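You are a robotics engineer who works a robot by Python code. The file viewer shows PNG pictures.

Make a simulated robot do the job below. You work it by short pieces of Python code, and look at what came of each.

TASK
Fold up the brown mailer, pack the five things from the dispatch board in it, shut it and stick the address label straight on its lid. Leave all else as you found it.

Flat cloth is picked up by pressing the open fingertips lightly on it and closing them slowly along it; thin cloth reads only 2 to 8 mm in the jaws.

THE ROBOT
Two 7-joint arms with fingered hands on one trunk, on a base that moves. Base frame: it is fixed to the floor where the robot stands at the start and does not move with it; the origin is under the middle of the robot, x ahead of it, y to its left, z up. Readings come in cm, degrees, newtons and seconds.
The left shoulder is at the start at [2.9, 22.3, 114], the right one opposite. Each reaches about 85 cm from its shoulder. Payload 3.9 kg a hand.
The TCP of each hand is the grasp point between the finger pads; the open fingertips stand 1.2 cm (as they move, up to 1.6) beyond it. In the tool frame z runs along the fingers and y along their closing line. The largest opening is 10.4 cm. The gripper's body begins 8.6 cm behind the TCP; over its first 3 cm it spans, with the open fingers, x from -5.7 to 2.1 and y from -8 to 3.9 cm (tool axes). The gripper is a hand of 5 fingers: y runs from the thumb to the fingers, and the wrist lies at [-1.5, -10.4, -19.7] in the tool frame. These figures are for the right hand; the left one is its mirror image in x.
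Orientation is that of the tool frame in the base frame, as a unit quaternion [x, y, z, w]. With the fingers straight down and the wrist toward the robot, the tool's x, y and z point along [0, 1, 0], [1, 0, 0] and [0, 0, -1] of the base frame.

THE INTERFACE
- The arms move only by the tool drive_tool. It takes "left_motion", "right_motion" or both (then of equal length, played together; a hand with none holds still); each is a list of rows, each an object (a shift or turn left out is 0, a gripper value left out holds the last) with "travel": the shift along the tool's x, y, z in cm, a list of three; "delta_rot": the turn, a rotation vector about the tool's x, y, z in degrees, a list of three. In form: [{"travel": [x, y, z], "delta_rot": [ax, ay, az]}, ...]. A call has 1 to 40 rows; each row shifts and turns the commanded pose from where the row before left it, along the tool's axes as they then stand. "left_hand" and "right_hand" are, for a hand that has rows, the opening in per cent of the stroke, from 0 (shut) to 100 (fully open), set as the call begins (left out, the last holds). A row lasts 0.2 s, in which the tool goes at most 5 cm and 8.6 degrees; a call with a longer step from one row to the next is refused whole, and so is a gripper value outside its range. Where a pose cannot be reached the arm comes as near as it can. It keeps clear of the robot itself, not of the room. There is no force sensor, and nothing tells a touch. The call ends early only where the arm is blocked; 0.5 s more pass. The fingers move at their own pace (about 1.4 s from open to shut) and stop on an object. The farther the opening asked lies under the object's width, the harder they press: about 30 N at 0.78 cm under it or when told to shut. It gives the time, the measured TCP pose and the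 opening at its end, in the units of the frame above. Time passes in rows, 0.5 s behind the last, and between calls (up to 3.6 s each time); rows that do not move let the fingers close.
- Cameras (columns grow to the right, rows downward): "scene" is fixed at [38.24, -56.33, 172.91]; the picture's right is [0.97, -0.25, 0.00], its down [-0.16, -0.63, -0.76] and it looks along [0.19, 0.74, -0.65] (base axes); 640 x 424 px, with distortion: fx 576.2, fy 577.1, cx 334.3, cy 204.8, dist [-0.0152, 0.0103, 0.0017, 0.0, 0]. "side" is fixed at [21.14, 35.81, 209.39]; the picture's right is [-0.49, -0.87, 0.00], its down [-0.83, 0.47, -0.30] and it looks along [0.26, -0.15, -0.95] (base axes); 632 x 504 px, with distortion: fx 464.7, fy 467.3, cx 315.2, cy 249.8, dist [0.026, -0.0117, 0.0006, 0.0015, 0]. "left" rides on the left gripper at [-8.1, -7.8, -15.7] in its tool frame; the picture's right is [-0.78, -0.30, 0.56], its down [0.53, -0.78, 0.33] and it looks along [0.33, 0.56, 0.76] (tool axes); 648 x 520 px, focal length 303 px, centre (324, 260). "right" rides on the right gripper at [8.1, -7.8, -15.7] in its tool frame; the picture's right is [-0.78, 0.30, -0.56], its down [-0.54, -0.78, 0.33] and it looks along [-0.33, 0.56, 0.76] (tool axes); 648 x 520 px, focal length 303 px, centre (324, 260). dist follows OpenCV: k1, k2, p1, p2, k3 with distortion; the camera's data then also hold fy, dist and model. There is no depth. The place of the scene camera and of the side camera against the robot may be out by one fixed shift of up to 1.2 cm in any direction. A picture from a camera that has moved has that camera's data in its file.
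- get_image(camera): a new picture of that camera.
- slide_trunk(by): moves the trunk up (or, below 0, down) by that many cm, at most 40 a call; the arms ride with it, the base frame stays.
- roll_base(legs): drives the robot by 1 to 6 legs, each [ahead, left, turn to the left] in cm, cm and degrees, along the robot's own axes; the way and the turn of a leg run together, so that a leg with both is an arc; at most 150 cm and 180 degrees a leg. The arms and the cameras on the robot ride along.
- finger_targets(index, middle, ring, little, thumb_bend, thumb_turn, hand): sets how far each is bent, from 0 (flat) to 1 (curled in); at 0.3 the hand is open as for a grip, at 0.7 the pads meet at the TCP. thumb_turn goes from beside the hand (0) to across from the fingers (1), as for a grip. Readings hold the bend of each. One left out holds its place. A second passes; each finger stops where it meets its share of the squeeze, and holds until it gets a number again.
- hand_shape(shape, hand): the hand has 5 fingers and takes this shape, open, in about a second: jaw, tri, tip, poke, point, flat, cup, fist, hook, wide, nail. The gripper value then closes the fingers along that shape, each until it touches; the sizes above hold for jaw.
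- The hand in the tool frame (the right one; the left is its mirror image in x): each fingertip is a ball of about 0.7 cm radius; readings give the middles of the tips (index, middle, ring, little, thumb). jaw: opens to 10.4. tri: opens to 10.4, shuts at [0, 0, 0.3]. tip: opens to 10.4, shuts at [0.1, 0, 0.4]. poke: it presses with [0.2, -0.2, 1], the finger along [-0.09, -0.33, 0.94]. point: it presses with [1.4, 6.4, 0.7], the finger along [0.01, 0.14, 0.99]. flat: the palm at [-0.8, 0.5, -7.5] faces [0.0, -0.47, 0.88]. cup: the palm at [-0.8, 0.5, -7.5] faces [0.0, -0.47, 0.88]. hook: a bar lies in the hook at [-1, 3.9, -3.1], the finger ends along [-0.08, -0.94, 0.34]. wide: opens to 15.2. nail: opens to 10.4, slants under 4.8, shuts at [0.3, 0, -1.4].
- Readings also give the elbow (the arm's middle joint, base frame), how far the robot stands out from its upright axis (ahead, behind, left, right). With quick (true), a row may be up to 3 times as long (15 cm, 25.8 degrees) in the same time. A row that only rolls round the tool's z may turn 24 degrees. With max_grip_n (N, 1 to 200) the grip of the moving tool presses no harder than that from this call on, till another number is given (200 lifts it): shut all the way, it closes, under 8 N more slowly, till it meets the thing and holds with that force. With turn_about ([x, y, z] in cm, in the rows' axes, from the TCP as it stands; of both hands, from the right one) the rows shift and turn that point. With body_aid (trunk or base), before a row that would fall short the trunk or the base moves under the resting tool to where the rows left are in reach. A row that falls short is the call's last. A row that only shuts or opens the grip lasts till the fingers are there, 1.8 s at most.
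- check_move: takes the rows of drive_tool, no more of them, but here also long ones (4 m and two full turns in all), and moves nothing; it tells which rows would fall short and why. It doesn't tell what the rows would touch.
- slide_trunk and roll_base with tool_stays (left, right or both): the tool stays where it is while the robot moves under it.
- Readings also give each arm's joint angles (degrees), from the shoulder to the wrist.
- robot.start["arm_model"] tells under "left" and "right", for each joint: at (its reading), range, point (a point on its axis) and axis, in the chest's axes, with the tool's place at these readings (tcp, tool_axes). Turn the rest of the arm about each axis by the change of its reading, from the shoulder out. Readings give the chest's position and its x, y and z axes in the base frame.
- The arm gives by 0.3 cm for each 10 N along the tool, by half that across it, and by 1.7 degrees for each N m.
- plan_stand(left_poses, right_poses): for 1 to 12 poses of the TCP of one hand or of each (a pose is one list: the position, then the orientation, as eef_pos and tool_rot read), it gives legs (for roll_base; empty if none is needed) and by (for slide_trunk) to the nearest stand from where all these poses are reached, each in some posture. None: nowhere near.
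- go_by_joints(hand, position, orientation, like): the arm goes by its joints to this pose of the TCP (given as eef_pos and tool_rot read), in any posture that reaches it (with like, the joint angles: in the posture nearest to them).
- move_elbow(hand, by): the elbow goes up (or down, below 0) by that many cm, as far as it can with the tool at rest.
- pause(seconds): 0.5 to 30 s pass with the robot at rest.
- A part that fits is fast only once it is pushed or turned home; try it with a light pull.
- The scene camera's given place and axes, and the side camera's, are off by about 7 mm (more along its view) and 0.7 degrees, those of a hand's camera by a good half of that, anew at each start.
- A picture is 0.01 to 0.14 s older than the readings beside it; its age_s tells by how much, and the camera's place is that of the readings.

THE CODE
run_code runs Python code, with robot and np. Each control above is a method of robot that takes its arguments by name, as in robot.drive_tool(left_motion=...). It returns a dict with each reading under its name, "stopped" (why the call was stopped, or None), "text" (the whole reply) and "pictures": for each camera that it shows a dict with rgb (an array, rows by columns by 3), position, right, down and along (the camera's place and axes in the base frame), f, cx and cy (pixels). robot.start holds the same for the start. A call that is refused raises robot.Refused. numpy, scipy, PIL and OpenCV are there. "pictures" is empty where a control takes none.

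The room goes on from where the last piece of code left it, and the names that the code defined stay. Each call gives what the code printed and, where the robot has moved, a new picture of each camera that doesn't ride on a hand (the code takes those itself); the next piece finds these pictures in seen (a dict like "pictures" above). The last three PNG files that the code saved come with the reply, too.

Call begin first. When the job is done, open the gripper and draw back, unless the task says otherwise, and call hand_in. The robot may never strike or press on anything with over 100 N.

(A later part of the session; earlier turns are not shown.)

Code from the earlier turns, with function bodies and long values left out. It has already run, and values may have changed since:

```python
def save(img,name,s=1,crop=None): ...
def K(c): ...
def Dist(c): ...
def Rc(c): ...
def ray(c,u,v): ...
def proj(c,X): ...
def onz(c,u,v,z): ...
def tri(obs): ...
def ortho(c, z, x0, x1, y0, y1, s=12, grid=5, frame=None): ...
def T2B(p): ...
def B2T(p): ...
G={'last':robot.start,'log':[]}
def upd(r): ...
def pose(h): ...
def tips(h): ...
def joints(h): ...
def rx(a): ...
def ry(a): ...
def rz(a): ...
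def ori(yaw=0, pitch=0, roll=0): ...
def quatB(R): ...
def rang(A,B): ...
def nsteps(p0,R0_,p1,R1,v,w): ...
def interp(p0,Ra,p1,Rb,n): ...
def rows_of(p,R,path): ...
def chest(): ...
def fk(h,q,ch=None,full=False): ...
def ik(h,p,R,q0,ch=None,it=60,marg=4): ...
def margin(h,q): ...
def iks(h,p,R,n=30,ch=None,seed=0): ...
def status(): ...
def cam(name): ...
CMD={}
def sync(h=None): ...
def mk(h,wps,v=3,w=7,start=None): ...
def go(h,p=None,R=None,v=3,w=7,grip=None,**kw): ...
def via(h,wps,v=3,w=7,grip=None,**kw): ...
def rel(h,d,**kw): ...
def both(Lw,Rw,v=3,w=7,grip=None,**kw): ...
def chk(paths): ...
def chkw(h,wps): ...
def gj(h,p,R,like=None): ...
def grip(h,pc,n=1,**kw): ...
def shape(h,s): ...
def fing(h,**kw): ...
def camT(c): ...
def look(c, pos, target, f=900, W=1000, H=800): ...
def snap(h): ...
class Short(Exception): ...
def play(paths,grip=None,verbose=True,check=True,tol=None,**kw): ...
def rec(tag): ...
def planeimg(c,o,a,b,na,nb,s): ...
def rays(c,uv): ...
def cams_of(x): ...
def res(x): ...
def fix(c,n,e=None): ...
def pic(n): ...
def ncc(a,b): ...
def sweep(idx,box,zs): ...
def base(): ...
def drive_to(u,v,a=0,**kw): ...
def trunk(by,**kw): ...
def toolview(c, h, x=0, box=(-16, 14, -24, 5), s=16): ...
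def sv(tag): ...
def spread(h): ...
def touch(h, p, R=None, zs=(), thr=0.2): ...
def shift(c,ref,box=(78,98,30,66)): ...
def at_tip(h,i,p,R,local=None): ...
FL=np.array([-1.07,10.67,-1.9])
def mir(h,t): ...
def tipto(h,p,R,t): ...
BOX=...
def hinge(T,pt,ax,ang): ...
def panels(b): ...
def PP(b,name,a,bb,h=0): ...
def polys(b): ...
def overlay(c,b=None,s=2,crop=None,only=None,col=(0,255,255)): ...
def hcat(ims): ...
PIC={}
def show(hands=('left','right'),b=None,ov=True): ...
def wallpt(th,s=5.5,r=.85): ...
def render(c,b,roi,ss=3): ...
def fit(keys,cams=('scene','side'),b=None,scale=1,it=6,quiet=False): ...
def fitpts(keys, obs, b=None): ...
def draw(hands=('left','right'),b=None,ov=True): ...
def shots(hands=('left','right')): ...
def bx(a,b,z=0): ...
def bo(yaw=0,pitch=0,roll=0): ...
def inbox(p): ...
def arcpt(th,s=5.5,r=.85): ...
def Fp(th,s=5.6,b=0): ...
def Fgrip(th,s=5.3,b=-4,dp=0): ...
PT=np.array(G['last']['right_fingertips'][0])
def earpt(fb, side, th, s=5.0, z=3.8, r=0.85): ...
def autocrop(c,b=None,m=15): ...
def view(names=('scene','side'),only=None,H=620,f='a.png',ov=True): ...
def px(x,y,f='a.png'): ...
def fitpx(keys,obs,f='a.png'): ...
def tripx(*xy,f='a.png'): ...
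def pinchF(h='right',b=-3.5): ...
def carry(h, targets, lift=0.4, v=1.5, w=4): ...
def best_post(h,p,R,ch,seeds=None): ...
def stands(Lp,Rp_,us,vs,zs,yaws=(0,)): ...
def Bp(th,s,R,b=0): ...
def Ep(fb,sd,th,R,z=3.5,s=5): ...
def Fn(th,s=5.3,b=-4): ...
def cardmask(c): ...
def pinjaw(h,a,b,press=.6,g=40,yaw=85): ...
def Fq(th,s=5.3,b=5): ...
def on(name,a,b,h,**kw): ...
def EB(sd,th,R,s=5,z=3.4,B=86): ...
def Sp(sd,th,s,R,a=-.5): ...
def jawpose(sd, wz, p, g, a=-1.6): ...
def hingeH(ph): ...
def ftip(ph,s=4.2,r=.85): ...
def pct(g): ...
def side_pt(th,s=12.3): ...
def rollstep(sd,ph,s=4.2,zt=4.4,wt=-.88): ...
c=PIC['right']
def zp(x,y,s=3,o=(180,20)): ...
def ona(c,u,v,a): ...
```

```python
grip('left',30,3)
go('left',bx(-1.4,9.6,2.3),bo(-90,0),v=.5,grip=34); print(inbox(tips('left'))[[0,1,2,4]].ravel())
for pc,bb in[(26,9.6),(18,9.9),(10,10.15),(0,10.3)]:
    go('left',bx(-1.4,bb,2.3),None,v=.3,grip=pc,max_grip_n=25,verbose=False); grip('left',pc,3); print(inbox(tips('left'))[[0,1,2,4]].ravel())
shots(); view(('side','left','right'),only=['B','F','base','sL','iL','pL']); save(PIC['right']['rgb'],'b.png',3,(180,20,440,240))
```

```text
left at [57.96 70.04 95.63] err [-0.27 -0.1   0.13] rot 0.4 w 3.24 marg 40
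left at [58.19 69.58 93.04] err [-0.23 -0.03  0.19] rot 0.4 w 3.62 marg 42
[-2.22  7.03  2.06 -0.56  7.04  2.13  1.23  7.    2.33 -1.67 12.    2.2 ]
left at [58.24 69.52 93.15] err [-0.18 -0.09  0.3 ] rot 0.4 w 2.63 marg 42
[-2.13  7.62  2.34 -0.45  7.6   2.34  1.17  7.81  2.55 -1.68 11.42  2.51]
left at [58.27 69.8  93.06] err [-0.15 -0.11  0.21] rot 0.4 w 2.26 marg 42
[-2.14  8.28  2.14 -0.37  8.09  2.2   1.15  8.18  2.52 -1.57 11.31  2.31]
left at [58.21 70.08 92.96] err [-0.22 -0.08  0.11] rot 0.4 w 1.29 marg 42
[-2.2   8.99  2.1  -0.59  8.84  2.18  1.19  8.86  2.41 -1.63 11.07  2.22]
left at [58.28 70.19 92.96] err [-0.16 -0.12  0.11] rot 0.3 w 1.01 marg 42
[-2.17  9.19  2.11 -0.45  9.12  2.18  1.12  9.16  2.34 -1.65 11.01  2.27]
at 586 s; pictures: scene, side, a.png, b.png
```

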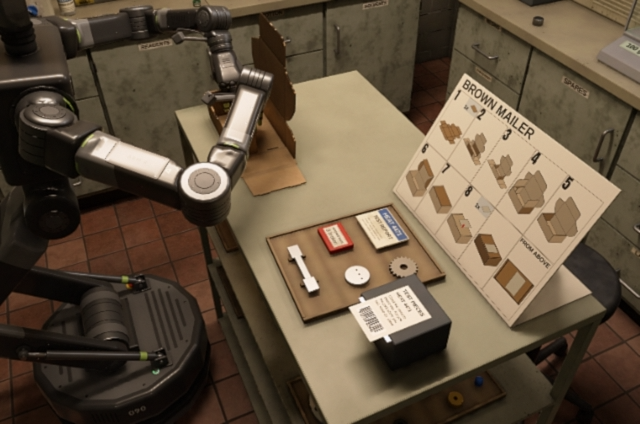

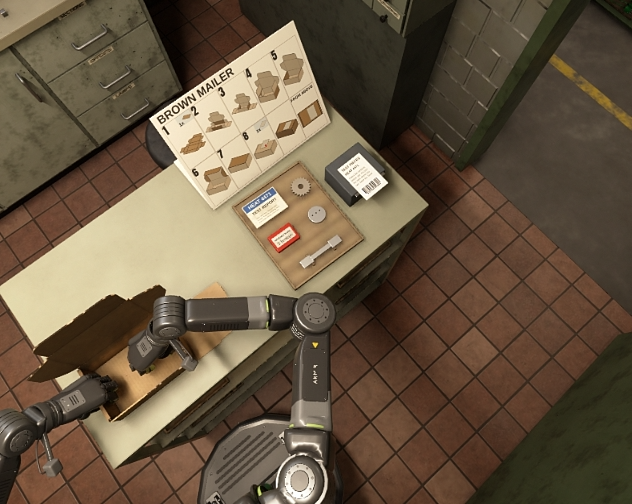

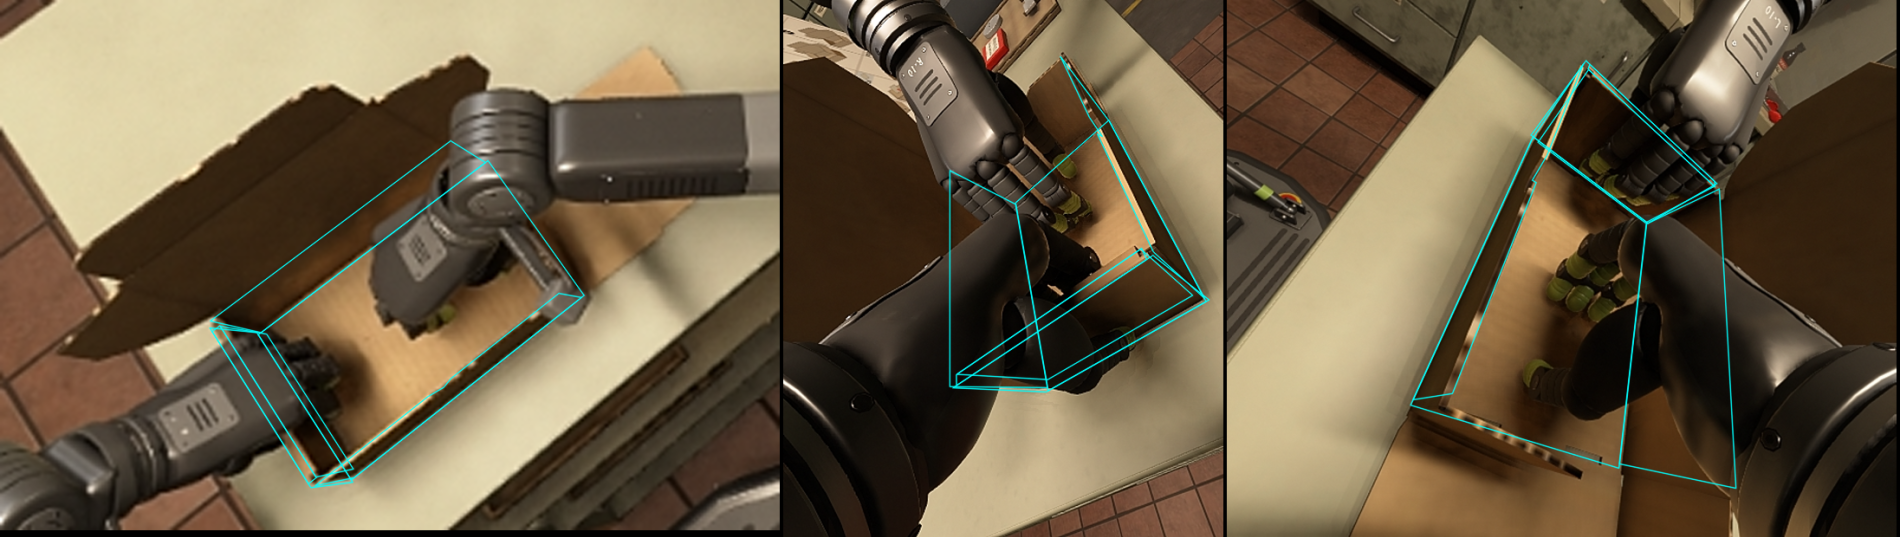

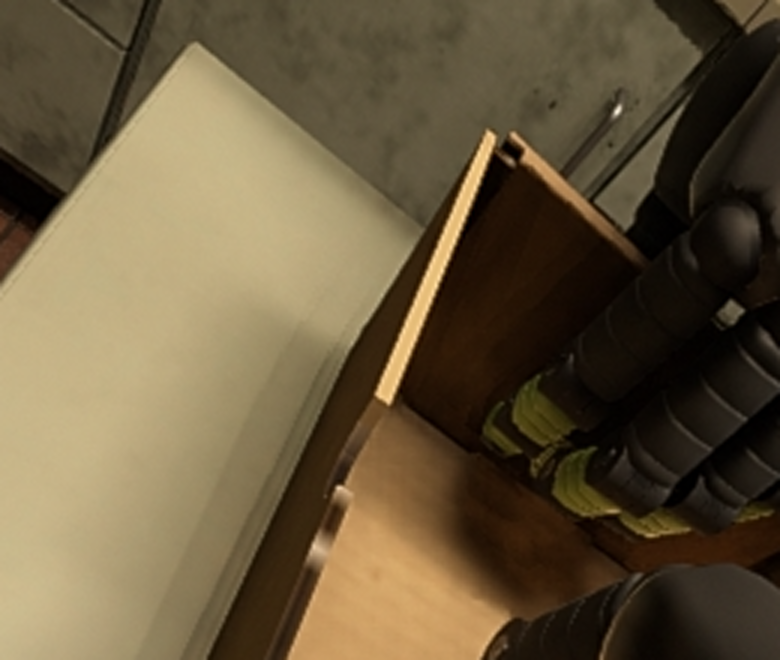

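```python
grip('left',0,5); print(inbox(tips('left'))[[0,1,2,4]].ravel())
grip('left',35,5); 
via('left',[(bx(-1.4,10.3,10),None),(bx(-6,24,18),bo(-70,10))],v=1.5)
shots(); view(('side','left','right'),only=['B','F','base','sL','iL','pL']); save(PIC['right']['rgb'],'b.png',3,(180,20,440,240))
```

```text
left at [58.27 70.19 92.96] err [-0.17 -0.12  0.11] rot 0.3 w 1.0 marg 42
[-2.18  9.19  2.11 -0.46  9.12  2.18  1.11  9.16  2.34 -1.66 11.01  2.27]
left at [58.29 70.23 92.97] err [-0.14 -0.08  0.12] rot 0.4 w 3.68 marg 42
left at [ 54.06  83.92 108.64] err [ 0.02 -0.16  0.09] rot 0.2 w 3.68 marg 32
at 594 s; pictures: scene, side, a.png, b.png
```

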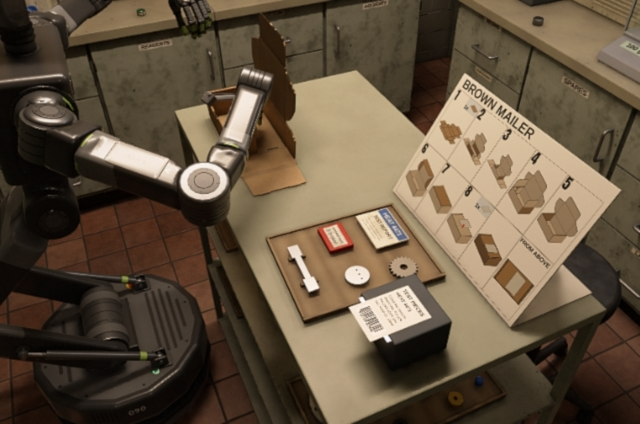

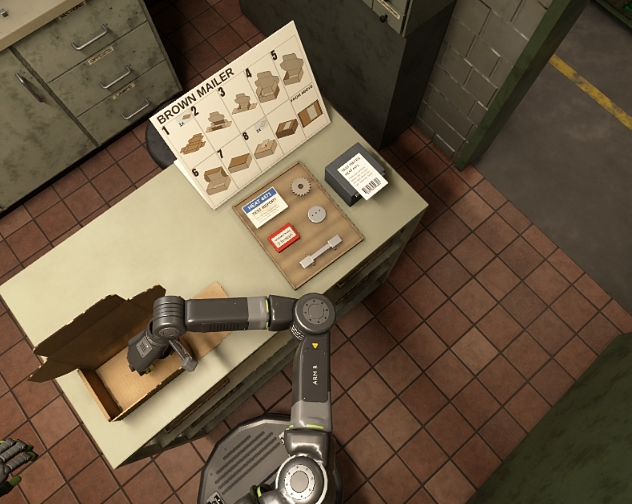

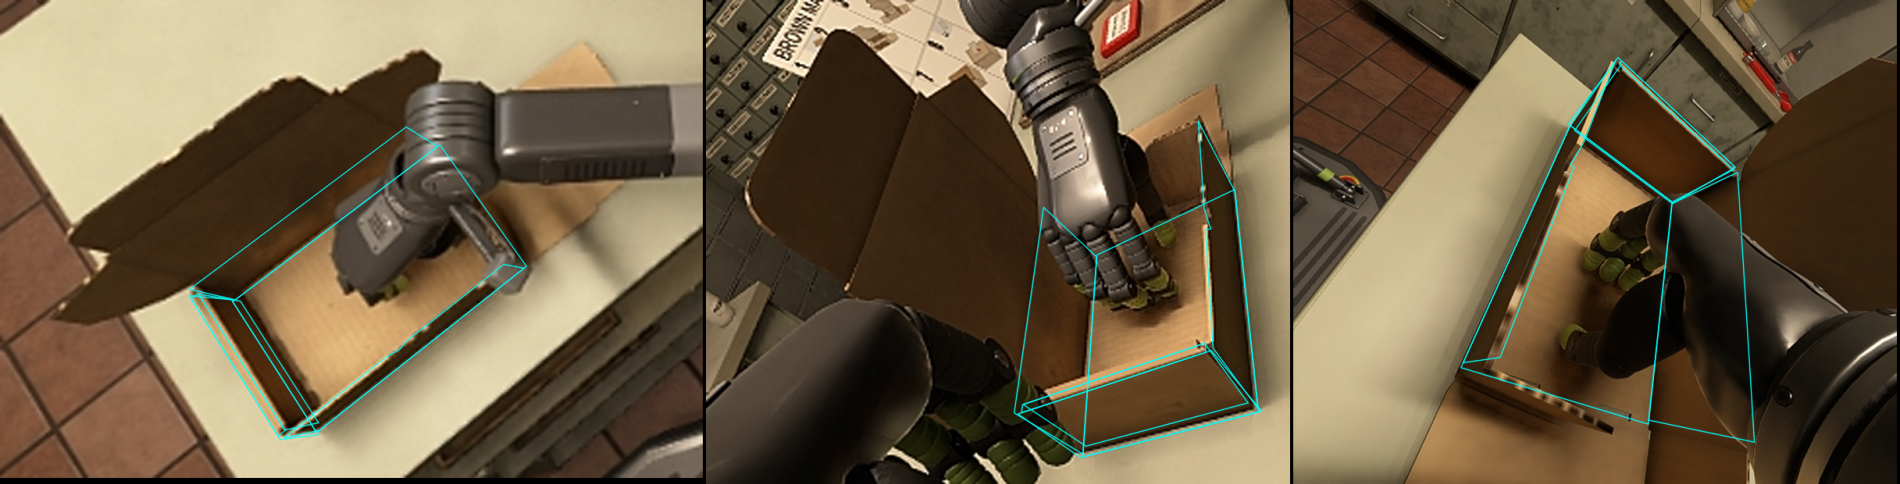

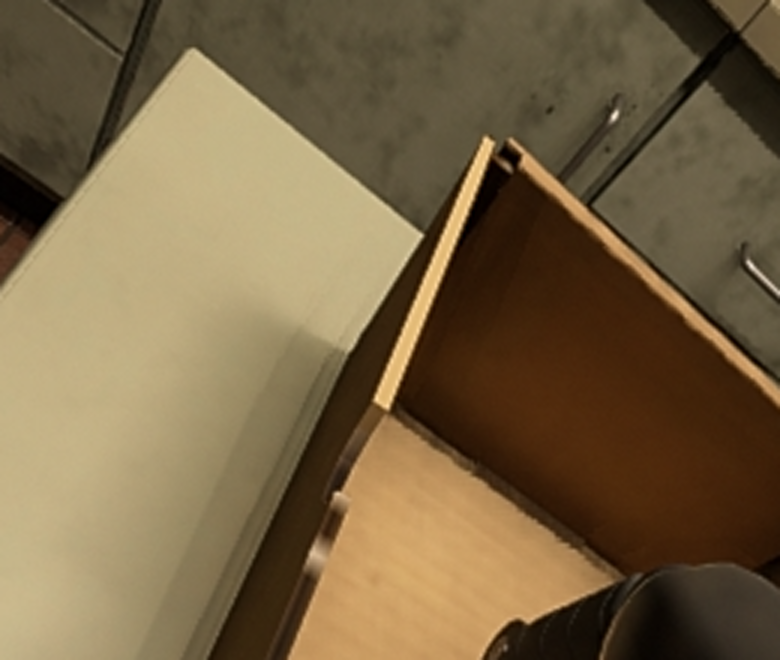

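```python
via('right',[(bx(-1.2,-4.5,10),None),(bx(-4,-4,10.5),bo(50,-12))],v=1.5)
shots(); BOX.update(B=88); fit(['u','v','yaw','B']); 
c=PIC['right']; print(inbox(c['position']))
lk=look(c,None,bx(0,10,2),1500,1100,600); save(lk['rgb'],'b.png')
view(('scene','side','left','right'))
```

```text
right at [ 55.59  55.85 101.01] err [-0.02 -0.2  -0.04] rot 0.3 w 4.06 marg 28
fit {'u': 59.96, 'v': 59.71, 'yaw': -0.97, 'B': 86.0} 16764
[-13.1   -1.9   28.03]
at 597 s; pictures: scene, side, b.png, a.png
```

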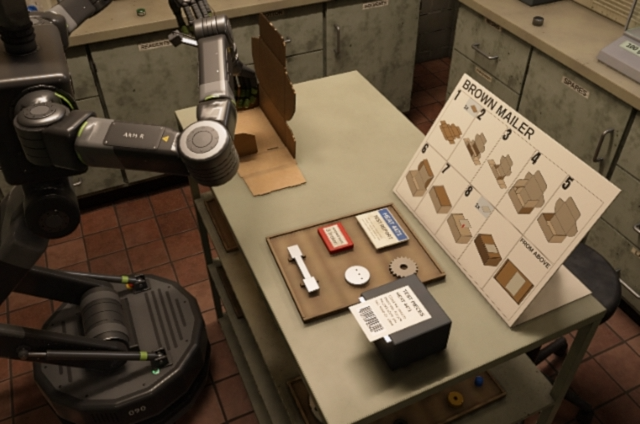

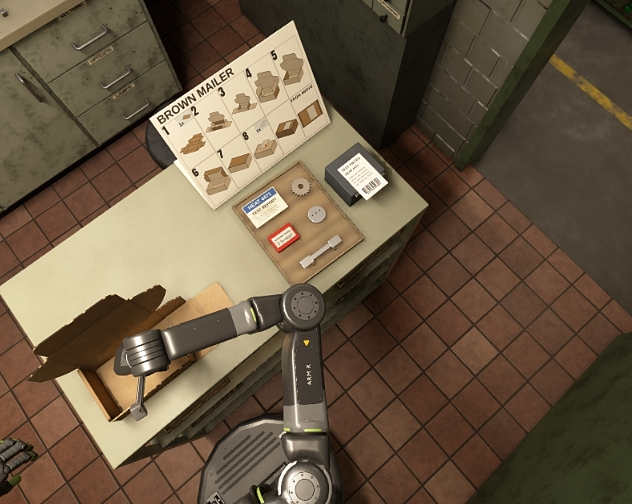

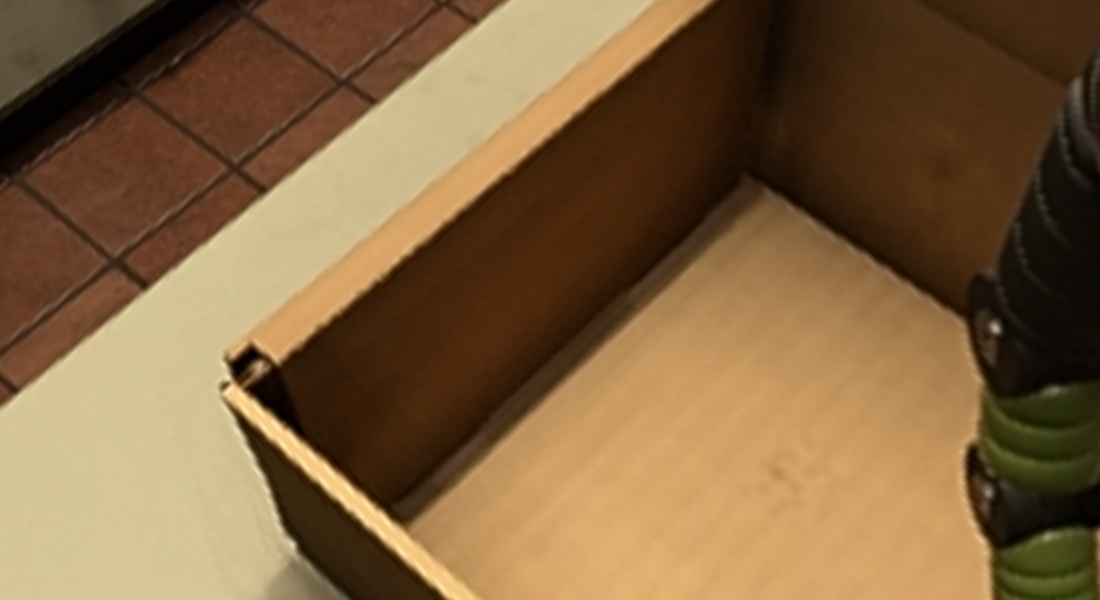

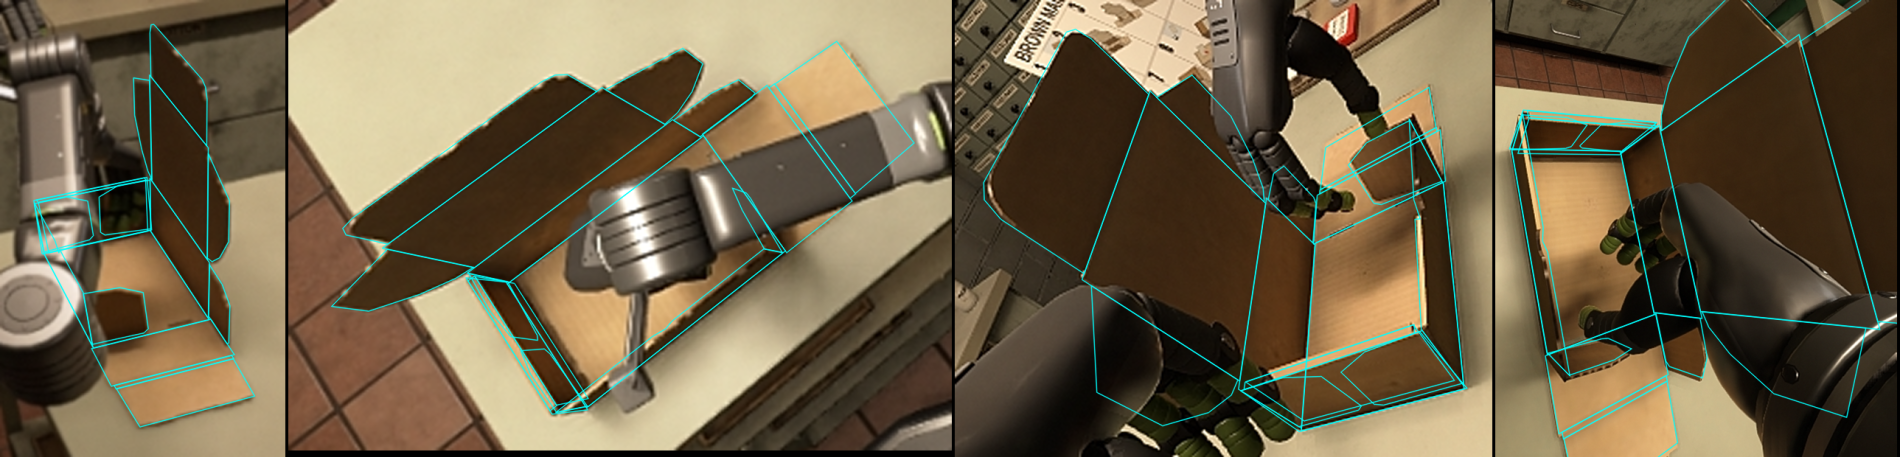

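```python
via('right',[(bx(-8,-18,16),bo(60,10))],v=2)
go('left',bx(-8,26,18),None)
drive_to(13,54,0)
shape('right','point')
pinjaw('left',-1.2,4.3,g=36)
Re=bo(90,33);Re2=bo(85,33)
via('right',[(tipto('right',bx(-2,-22,8),Re,PT),Re),(tipto('right',bx(9.3,-20,4),Re,PT),Re),(tipto('right',bx(9.3,-15.5,3.6),Re,PT),Re)],v=1.5)
via('right',[EB(-1,t,Re,z=3.6,B=87) for t in(0,20,40,60)]+[EB(-1,t,Re2,z=3.6,B=87) for t in(80,100,115,131)],v=.7)
upd(robot.pause(seconds=2))
via('right',[EB(-1,t,Re2,z=3.6) for t in(110,90)]+[(tipto('right',bx(2,-15,3.6),Re2,PT),Re2),(tipto('right',bx(-2,-15,3.6),Re2,PT),Re2)],v=.9)
via('right',[(tipto('right',earpt(-1,-1,t),Re2,PT),Re2) for t in(75,100)],v=.5)
upd(robot.pause(seconds=1))
via('right',[(tipto('right',bx(-2,-16,3.8),Re2,PT),Re2),(tipto('right',bx(-2,-24,12),bo(80,15),PT),bo(80,15))],v=1.5)
shape('right','flat')
shots(); BOX.update(eBR=85,eFR=88); view(('side','left','right'),only=['B','F','eFR','eBR','base','sR','iR'])
```

```text
right at [ 51.72  41.77 106.51] err [ 0.06 -0.07 -0.04] rot 0.2 w 4.05 marg 23
left at [ 52.35  85.77 108.97] err [-0.05 -0.06  0.42] rot 0.2 w 3.68 marg 29
base [13.1  53.93 -0.2 ]
left at [58.78 63.84 93.03] err [-0.05 -0.19 -0.12] rot 0.1 w 3.73 marg 41
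left at [58.9  63.92 91.95] err [ 0.07 -0.11  0.55] rot 0.5 w 3.85 marg 42
right at [70.42 38.8  90.85] err [0.13 0.03 0.11] rot 0.3 w 0.0 marg 33
right at [63.46 46.42 90.96] err [ 0.07 -0.   -0.01] rot 0.4 w 0.0 marg 38
right at [58.43 39.37 90.89] err [-0.11  0.01  0.15] rot 0.3 w 9.6 marg 32
right at [58.86 43.83 90.88] err [ 0.04 -0.06 -0.06] rot 0.3 w 9.6 marg 36
right at [ 57.86  29.59 100.86] err [ 0.1   0.06 -0.08] rot 0.5 w 9.6 marg 41
at 632 s; pictures: scene, side, a.png
```

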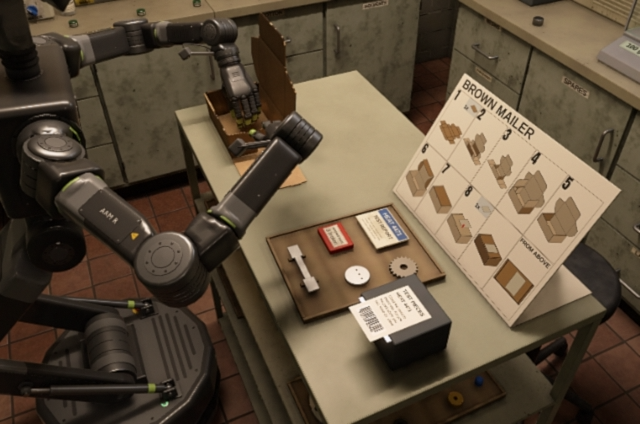

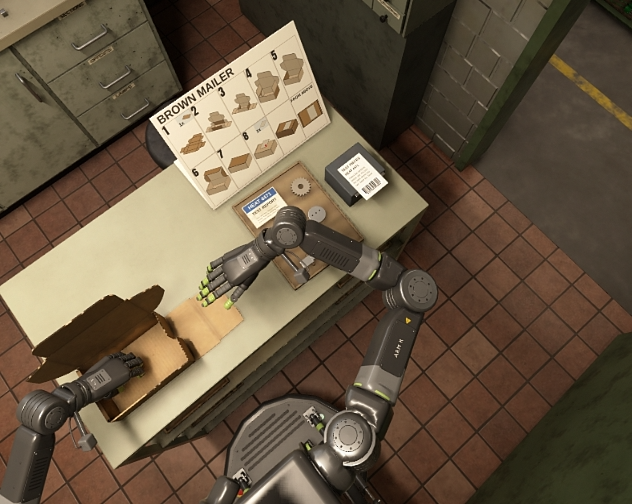

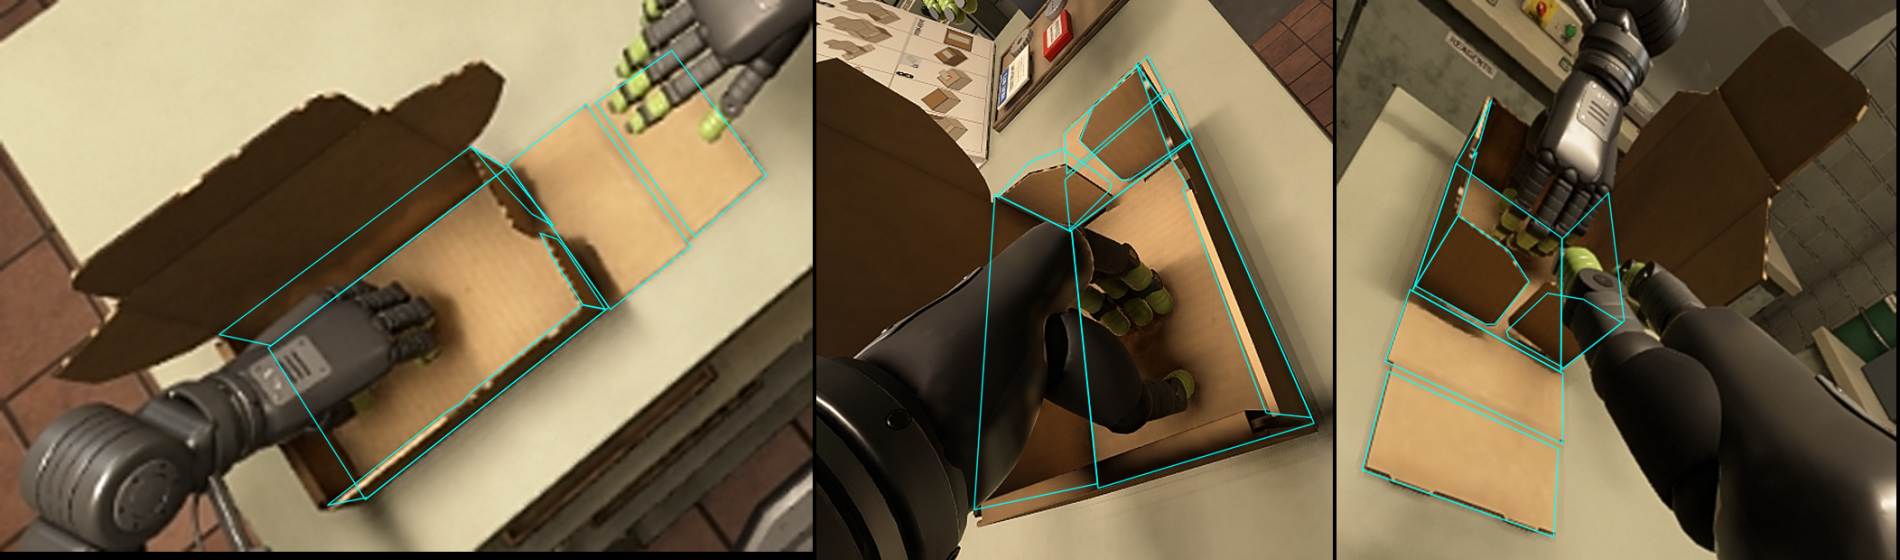

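```python
shape('right','point'); Rv=bo(65,0)
via('right',[(tipto('right',bx(2,-7,12),Rv,PT),Rv),(tipto('right',bx(2,-7,5.2),Rv,PT),Rv)],v=1.5)
via('right',[(tipto('right',bx(2,-10.2,5.2),Rv,PT),Rv)],v=.5)
via('right',[(tipto('right',bx(2,-8,5.3),Rv,PT),Rv),(tipto('right',bx(2,-8,11),Rv,PT),Rv),(tipto('right',bx(-2,-24,12),bo(80,15),PT),bo(80,15))],v=1.5)
shape('right','flat')
shots(); BOX.update(eBR=90,eFR=90); view(('side','left'),only=['B','F','eFR','eBR','base','sR','iR'],f='b.png',H=400)
via('left',[(bx(-1.2,4.3,9.8),None),(bx(-1.4,10.4,9.8),bo(-90,0)),(bx(-1.4,10.4,4),None)],v=1.5)
grip('left',0,6,max_grip_n=20); print(inbox(tips('left')))
def tiltL(t):
    piv=bx(0,10.8,0); Rt=rz(BOX['yaw'])@rx(-t)@rz(-BOX['yaw']); return (piv+Rt@(bx(-1.4,10.4,3.9)-piv),Rt@bo(-90,0))
via('left',[tiltL(t) for t in(0,4,8,12)],v=.5,w=2)
shots(); view(('scene','side','right'),ov=False)
```

```text
right at [60.43 46.48 95.69] err [ 0.09  0.05 -0.07] rot 0.3 w 0.0 marg 38
right at [60.15 43.23 95.76] err [-0.14  0.    0.  ] rot 0.4 w 0.0 marg 37
right at [ 57.91  29.54 100.91] err [ 0.15  0.01 -0.03] rot 0.4 w 0.0 marg 40
left at [58.79 70.12 94.57] err [ 0.06 -0.01  0.02] rot 0.2 w 3.49 marg 35
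left at [58.81 69.99 94.51] err [ 0.08 -0.14 -0.04] rot 0.2 w 0.16 marg 35
[[-1.62  9.41  3.6 ]
 [-0.32  9.46  3.69]
 [ 1.37  9.7   3.97]
 [ 2.9   9.79  5.26]
 [-1.36 11.28  3.64]]
left at [58.92 70.96 94.55] err [0.17 0.01 0.1 ] rot 0.4 w 0.06 marg 40
at 652 s; pictures: scene, side, b.png, a.png
```

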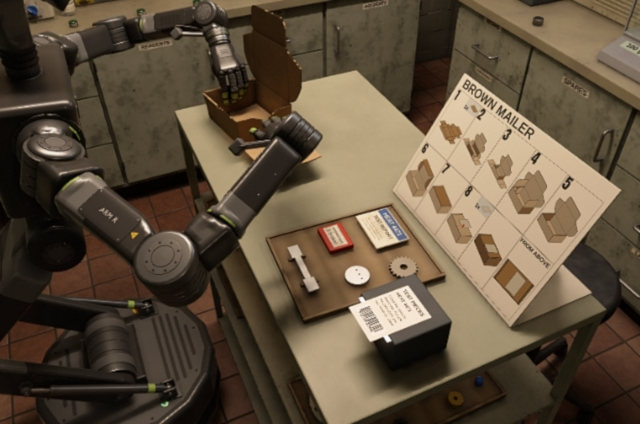

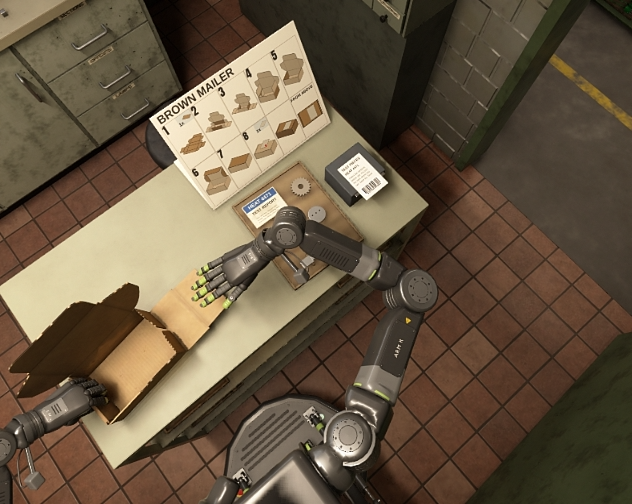

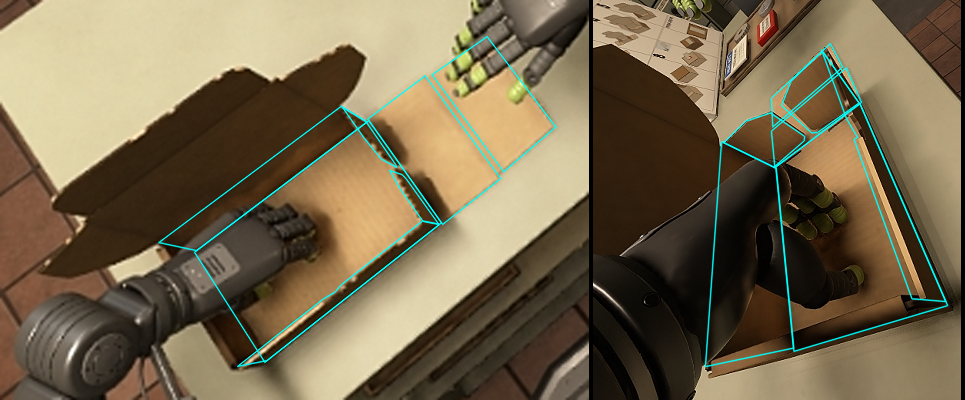

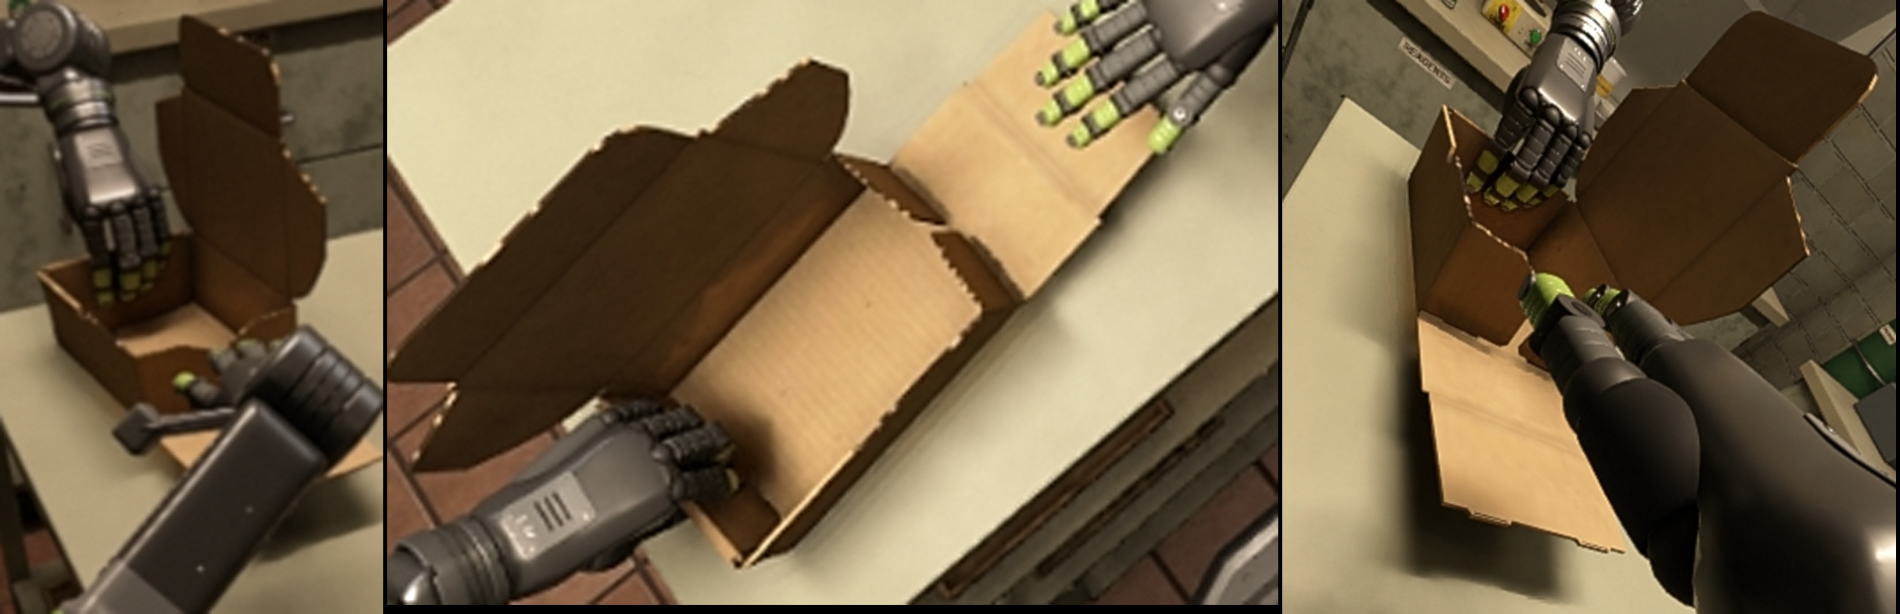

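```python
BOX.update(u=62.3,v=60,z=92.6,roll=-11,yaw=11); fit(['u','v','z','yaw','roll'],('scene','side')); fit(['u','v','z','yaw','roll','pitch','sR'],('scene','side'),scale=.5)
print(PP(BOX,'iR',0,-26),PP(BOX,'sR',0,-18),PP(BOX,'base',0,10.75))
view(('scene','side','right'),H=500)
```

```text
fit {'u': 61.14, 'v': 60.94, 'z': 91.91, 'yaw': 7.34, 'roll': -5.38} 15143
fit {'u': 61.07, 'v': 60.88, 'z': 92.16, 'yaw': 7.91, 'roll': -4.81, 'pitch': -0.05, 'sR': -24.0} 15647
[64.52 36.   88.05] [63.48 43.48 90.68] [59.59 71.49 91.26]
at 652 s; pictures: a.png
```

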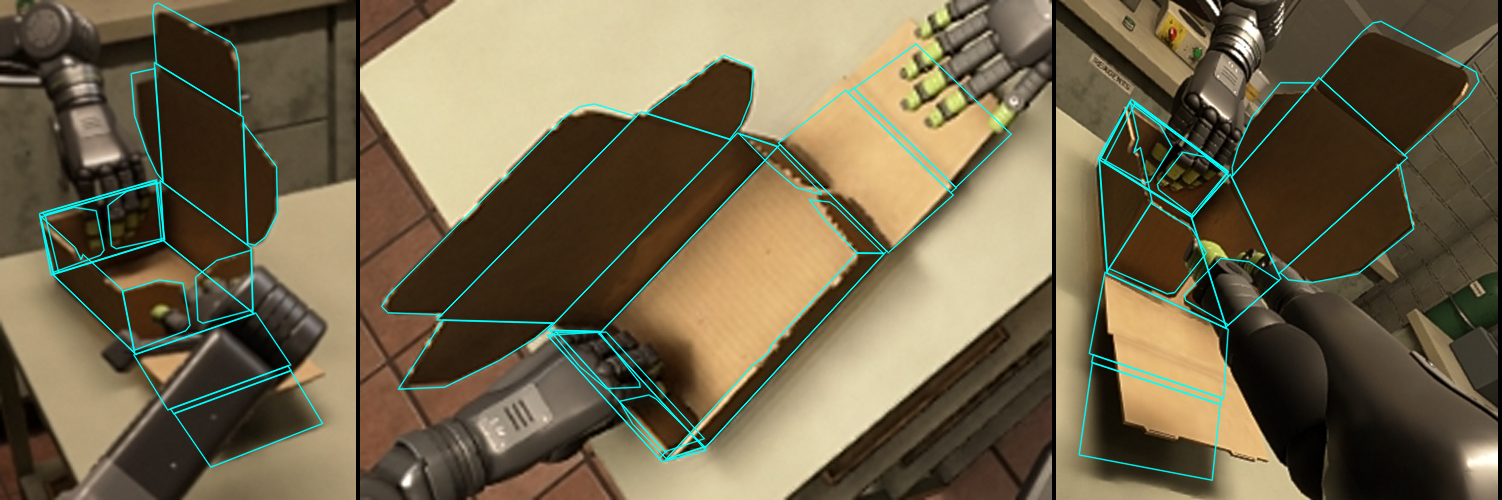

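```python
BOX['sR']=0
fitpx(['sR'],[('iR',-6.38,-25.95,1124,423),('iR',6.38,-25.95,325,375),('iR',6.38,-25.95,1268,460)])
print(PP(BOX,'iR',0,-26),PP(BOX,'sR',0,-18),tripx((325,375),(1268,460)))
```

```text
fit {'sR': 0.86} 1.5
[64.62 35.23 94.57] [63.53 43.12 93.78] (array([70.74, 35.84, 94.84]), [0.06, 0.06])
at 652 s; pictures: none, as the robot has not moved
```

```python
y0=BOX['yaw']; p,R=CMD['left']; piv=p-[0,0,3.9]; Rt=rx(-5); go('left',piv+Rt@(p-piv),Rt@R,v=.5,w=2)
Rs=ori(92,17)
via('right',[(tipto('right',(64,28,102),Rs,FL),Rs),(tipto('right',(64.2,29,92),Rs,FL),Rs),(tipto('right',(63.2,42,91.9),Rs,FL),Rs)],v=1.3)
go('left',p+[0,-.5,-.45],rx(7)@R,v=.3,w=2)
shots(); view(('scene','side','right'),ov=False,f='b.png',H=450)
grip('left',36,5); rel('left',(0,0,7),v=1.2)
shots(); fit(['u','v','z','yaw','roll']); view(('scene','side','left'),H=500)
```

```text
left at [58.85 71.36 94.53] err [0.11 0.07 0.1 ] rot 0.2 w 0.22 marg 42
right at [62.66 32.42 86.93] err [ 0.19  0.1  -0.03] rot 0.3 w 9.6 marg 39
left at [58.91 70.69 94.42] err [0.16 0.24 0.42] rot 0.5 w 0.07 marg 37
left at [58.96 70.5  93.97] err [ 0.22  0.05 -0.03] rot 0.4 w 3.61 marg 38
left at [ 58.85  70.61 100.98] err [ 0.11  0.16 -0.02] rot 0.3 w 3.64 marg 32
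fit {'u': 61.07, 'v': 60.25, 'z': 92.16, 'yaw': 6.41, 'roll': -4.44} 16166
at 667 s; pictures: scene, side, b.png, a.png
```

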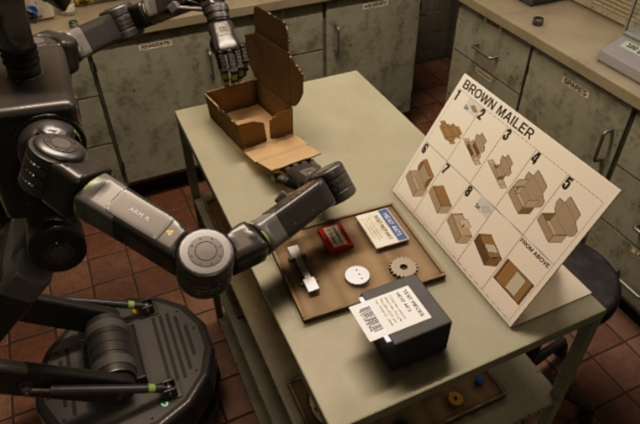

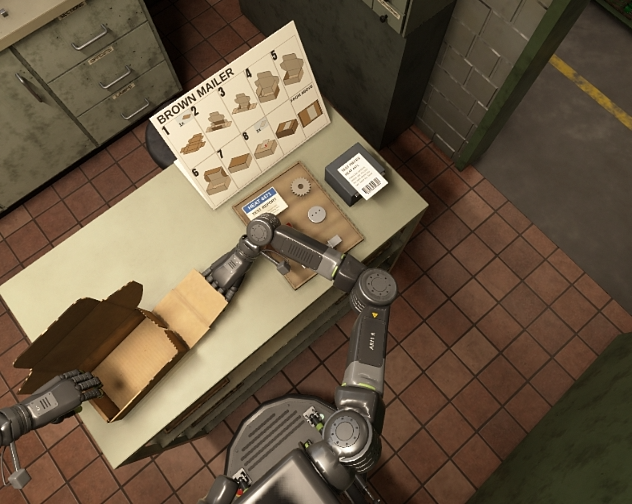

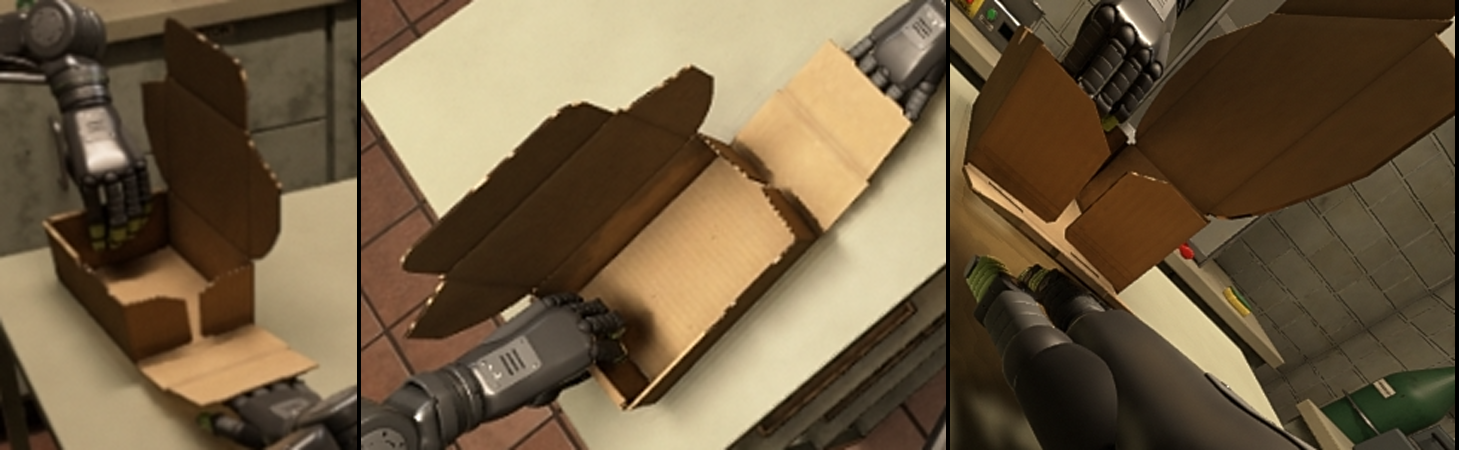

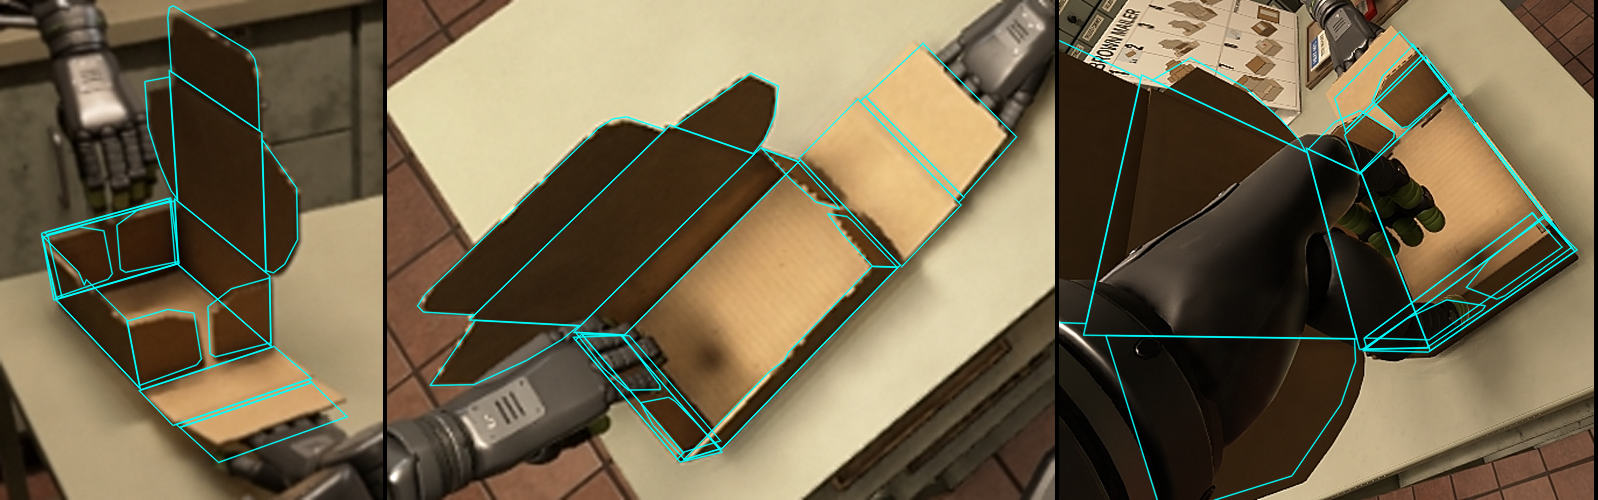

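```python
BOX.update(z=90.55,roll=0,pitch=0,v=60.0)
via('left',[(bx(-1.4,4.2,10.4),bo(-85,0)),(bx(-1.4,4.2,3.4),None)],v=1.5); go('left',bx(-1.4,4.2,.9),None,v=.4)
shots(); BOX['sR']=15; fit(['u','v','yaw']); print(inbox(tips('right')))
Rs=bo(86,17)
via('right',[Sp(-1,t,s,Rs) for t,s in[(22,8.0),(32,7.5),(42,6.5),(55,5.8),(70,5.8),(82,5.8),(91,5.8)]],v=.8)
print(inbox(tips('right')))
shots(); BOX.update(sR=89); view(('scene','side','left','right'),only=['B','F','base','sR','iR'])
```

```text
left at [59.19 63.96 93.84] err [-0.02 -0.05 -0.11] rot 0.3 w 3.64 marg 40
left at [59.38 63.93 91.88] err [ 0.18 -0.09  0.43] rot 0.4 w 3.91 marg 40
fit {'u': 61.32, 'v': 60.38, 'yaw': 6.41} 16379
[[ -2.44 -19.49   1.61]
 [ -0.04 -18.52   1.31]
 [  2.11 -19.65   1.52]
 [  4.05 -22.26   1.98]
 [ -5.69 -23.66   2.49]]
right at [61.55 39.08 91.54] err [ 0.11 -0.12  0.11] rot 0.3 w 9.6 marg 43
[[ -2.81 -12.73   6.27]
 [ -0.42 -11.73   5.96]
 [  1.74 -12.84   6.16]
 [  3.71 -15.44   6.61]
 [ -6.03 -16.93   7.14]]
at 674 s; pictures: scene, side, a.png
```

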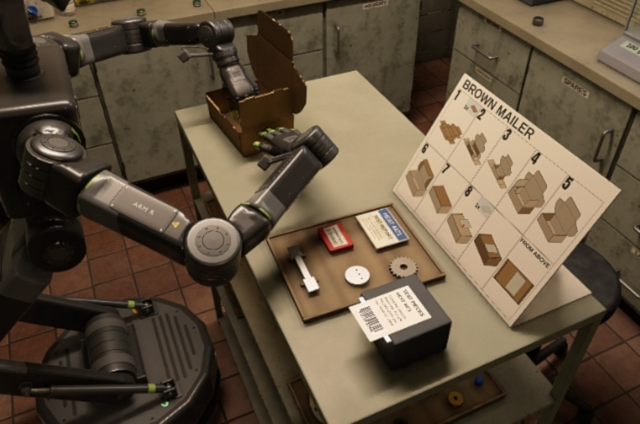

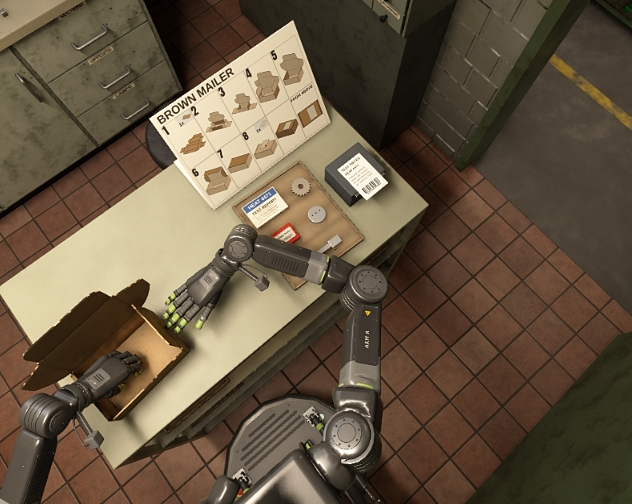

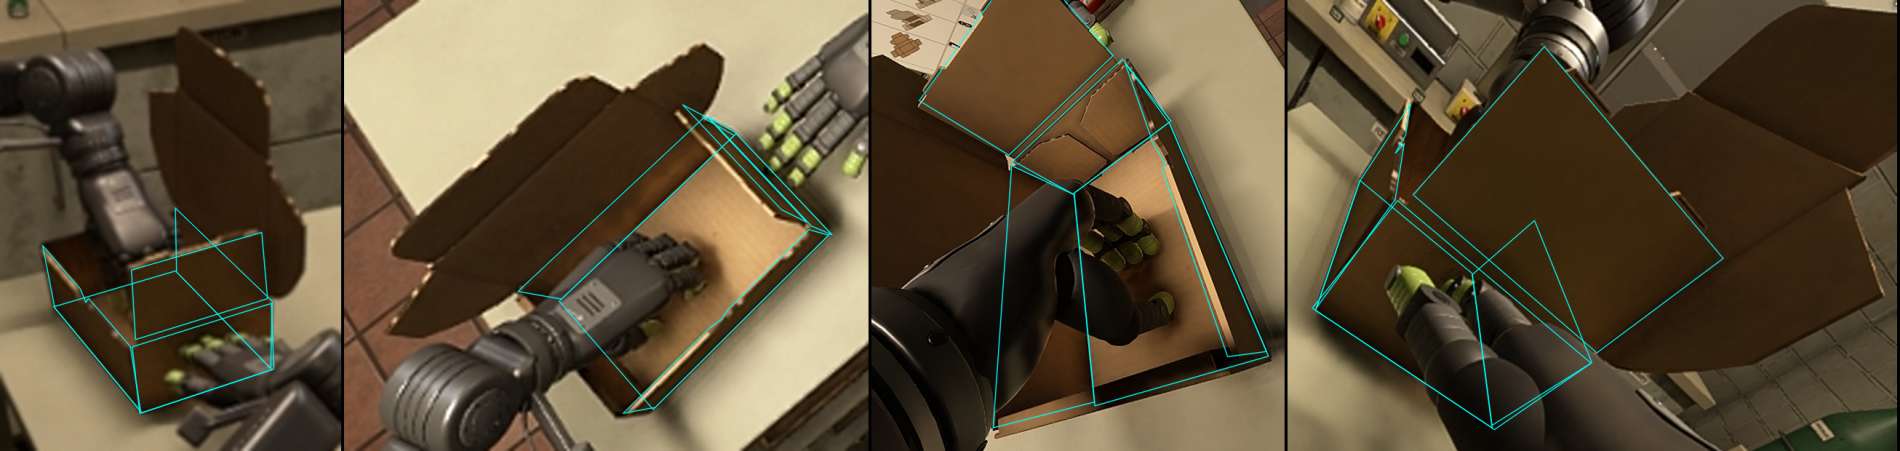

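```python
via('right',[Sp(-1,t,5.8,Rs) for t in(75,60,45)]+[(tipto('right',bx(-.5,-25,5),Rs,FL),Rs),(tipto('right',bx(-.5,-28,13),Rs,FL),Rs)],v=1.2)
shape('right','jaw'); g=3.5
go('right',*jawpose(-1,(-12.5,10),50,g),grip=pct(g),max_grip_n=15,v=2)
via('right',[jawpose(-1,side_pt(t),p,g) for t,p in((50,52),(60,55),(75,58),(90,58))],v=.8)
via('right',[jawpose(-1,ftip(ph),p,g) for ph,p in[(15,62),(30,62),(45,58),(60,52),(75,45),(90,39)]],v=.6)
print(inbox(tips('right')))
shots(); BOX.update(sR=90,pR=45,iR=45); view(('side','left','right'),only=['B','F','base','sR','iR','pR'])
```

```text
right at [63.41 22.72 98.75] err [ 0.13 -0.09  0.14] rot 0.3 w 9.6 marg 19
right at [62.81 34.67 98.13] err [0.2  0.12 0.  ] rot 0.1 w 5.3 marg 16
right at [ 61.26  46.52 100.1 ] err [-0.    0.04  0.01] rot 0.4 w 5.46 marg 24
STOPPED: stopped in row 6 (right hand): the arm was blocked; the commanded pose is now the measured one
Traceback (most recent call last):
  File "code79", line 6, in <module>
    via('right',[jawpose(-1,ftip(ph),p,g) for ph,p in[(15,62),(30,62),(45,58),(60,52),(75,45),(90,39)]],v=.6)
    ~~~^^^^^^^^^^^^^^^^^^^^^^^^^^^^^^^^^^^^^^^^^^^^^^^^^^^^^^^^^^^^^^^^^^^^^^^^^^^^^^^^^^^^^^^^^^^^^^^^^^^^^^
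Short: stopped=stopped in row 6 (right hand): the arm was blocked; the commanded pose is now the measured one head=
at 689 s; pictures: scene, side
```

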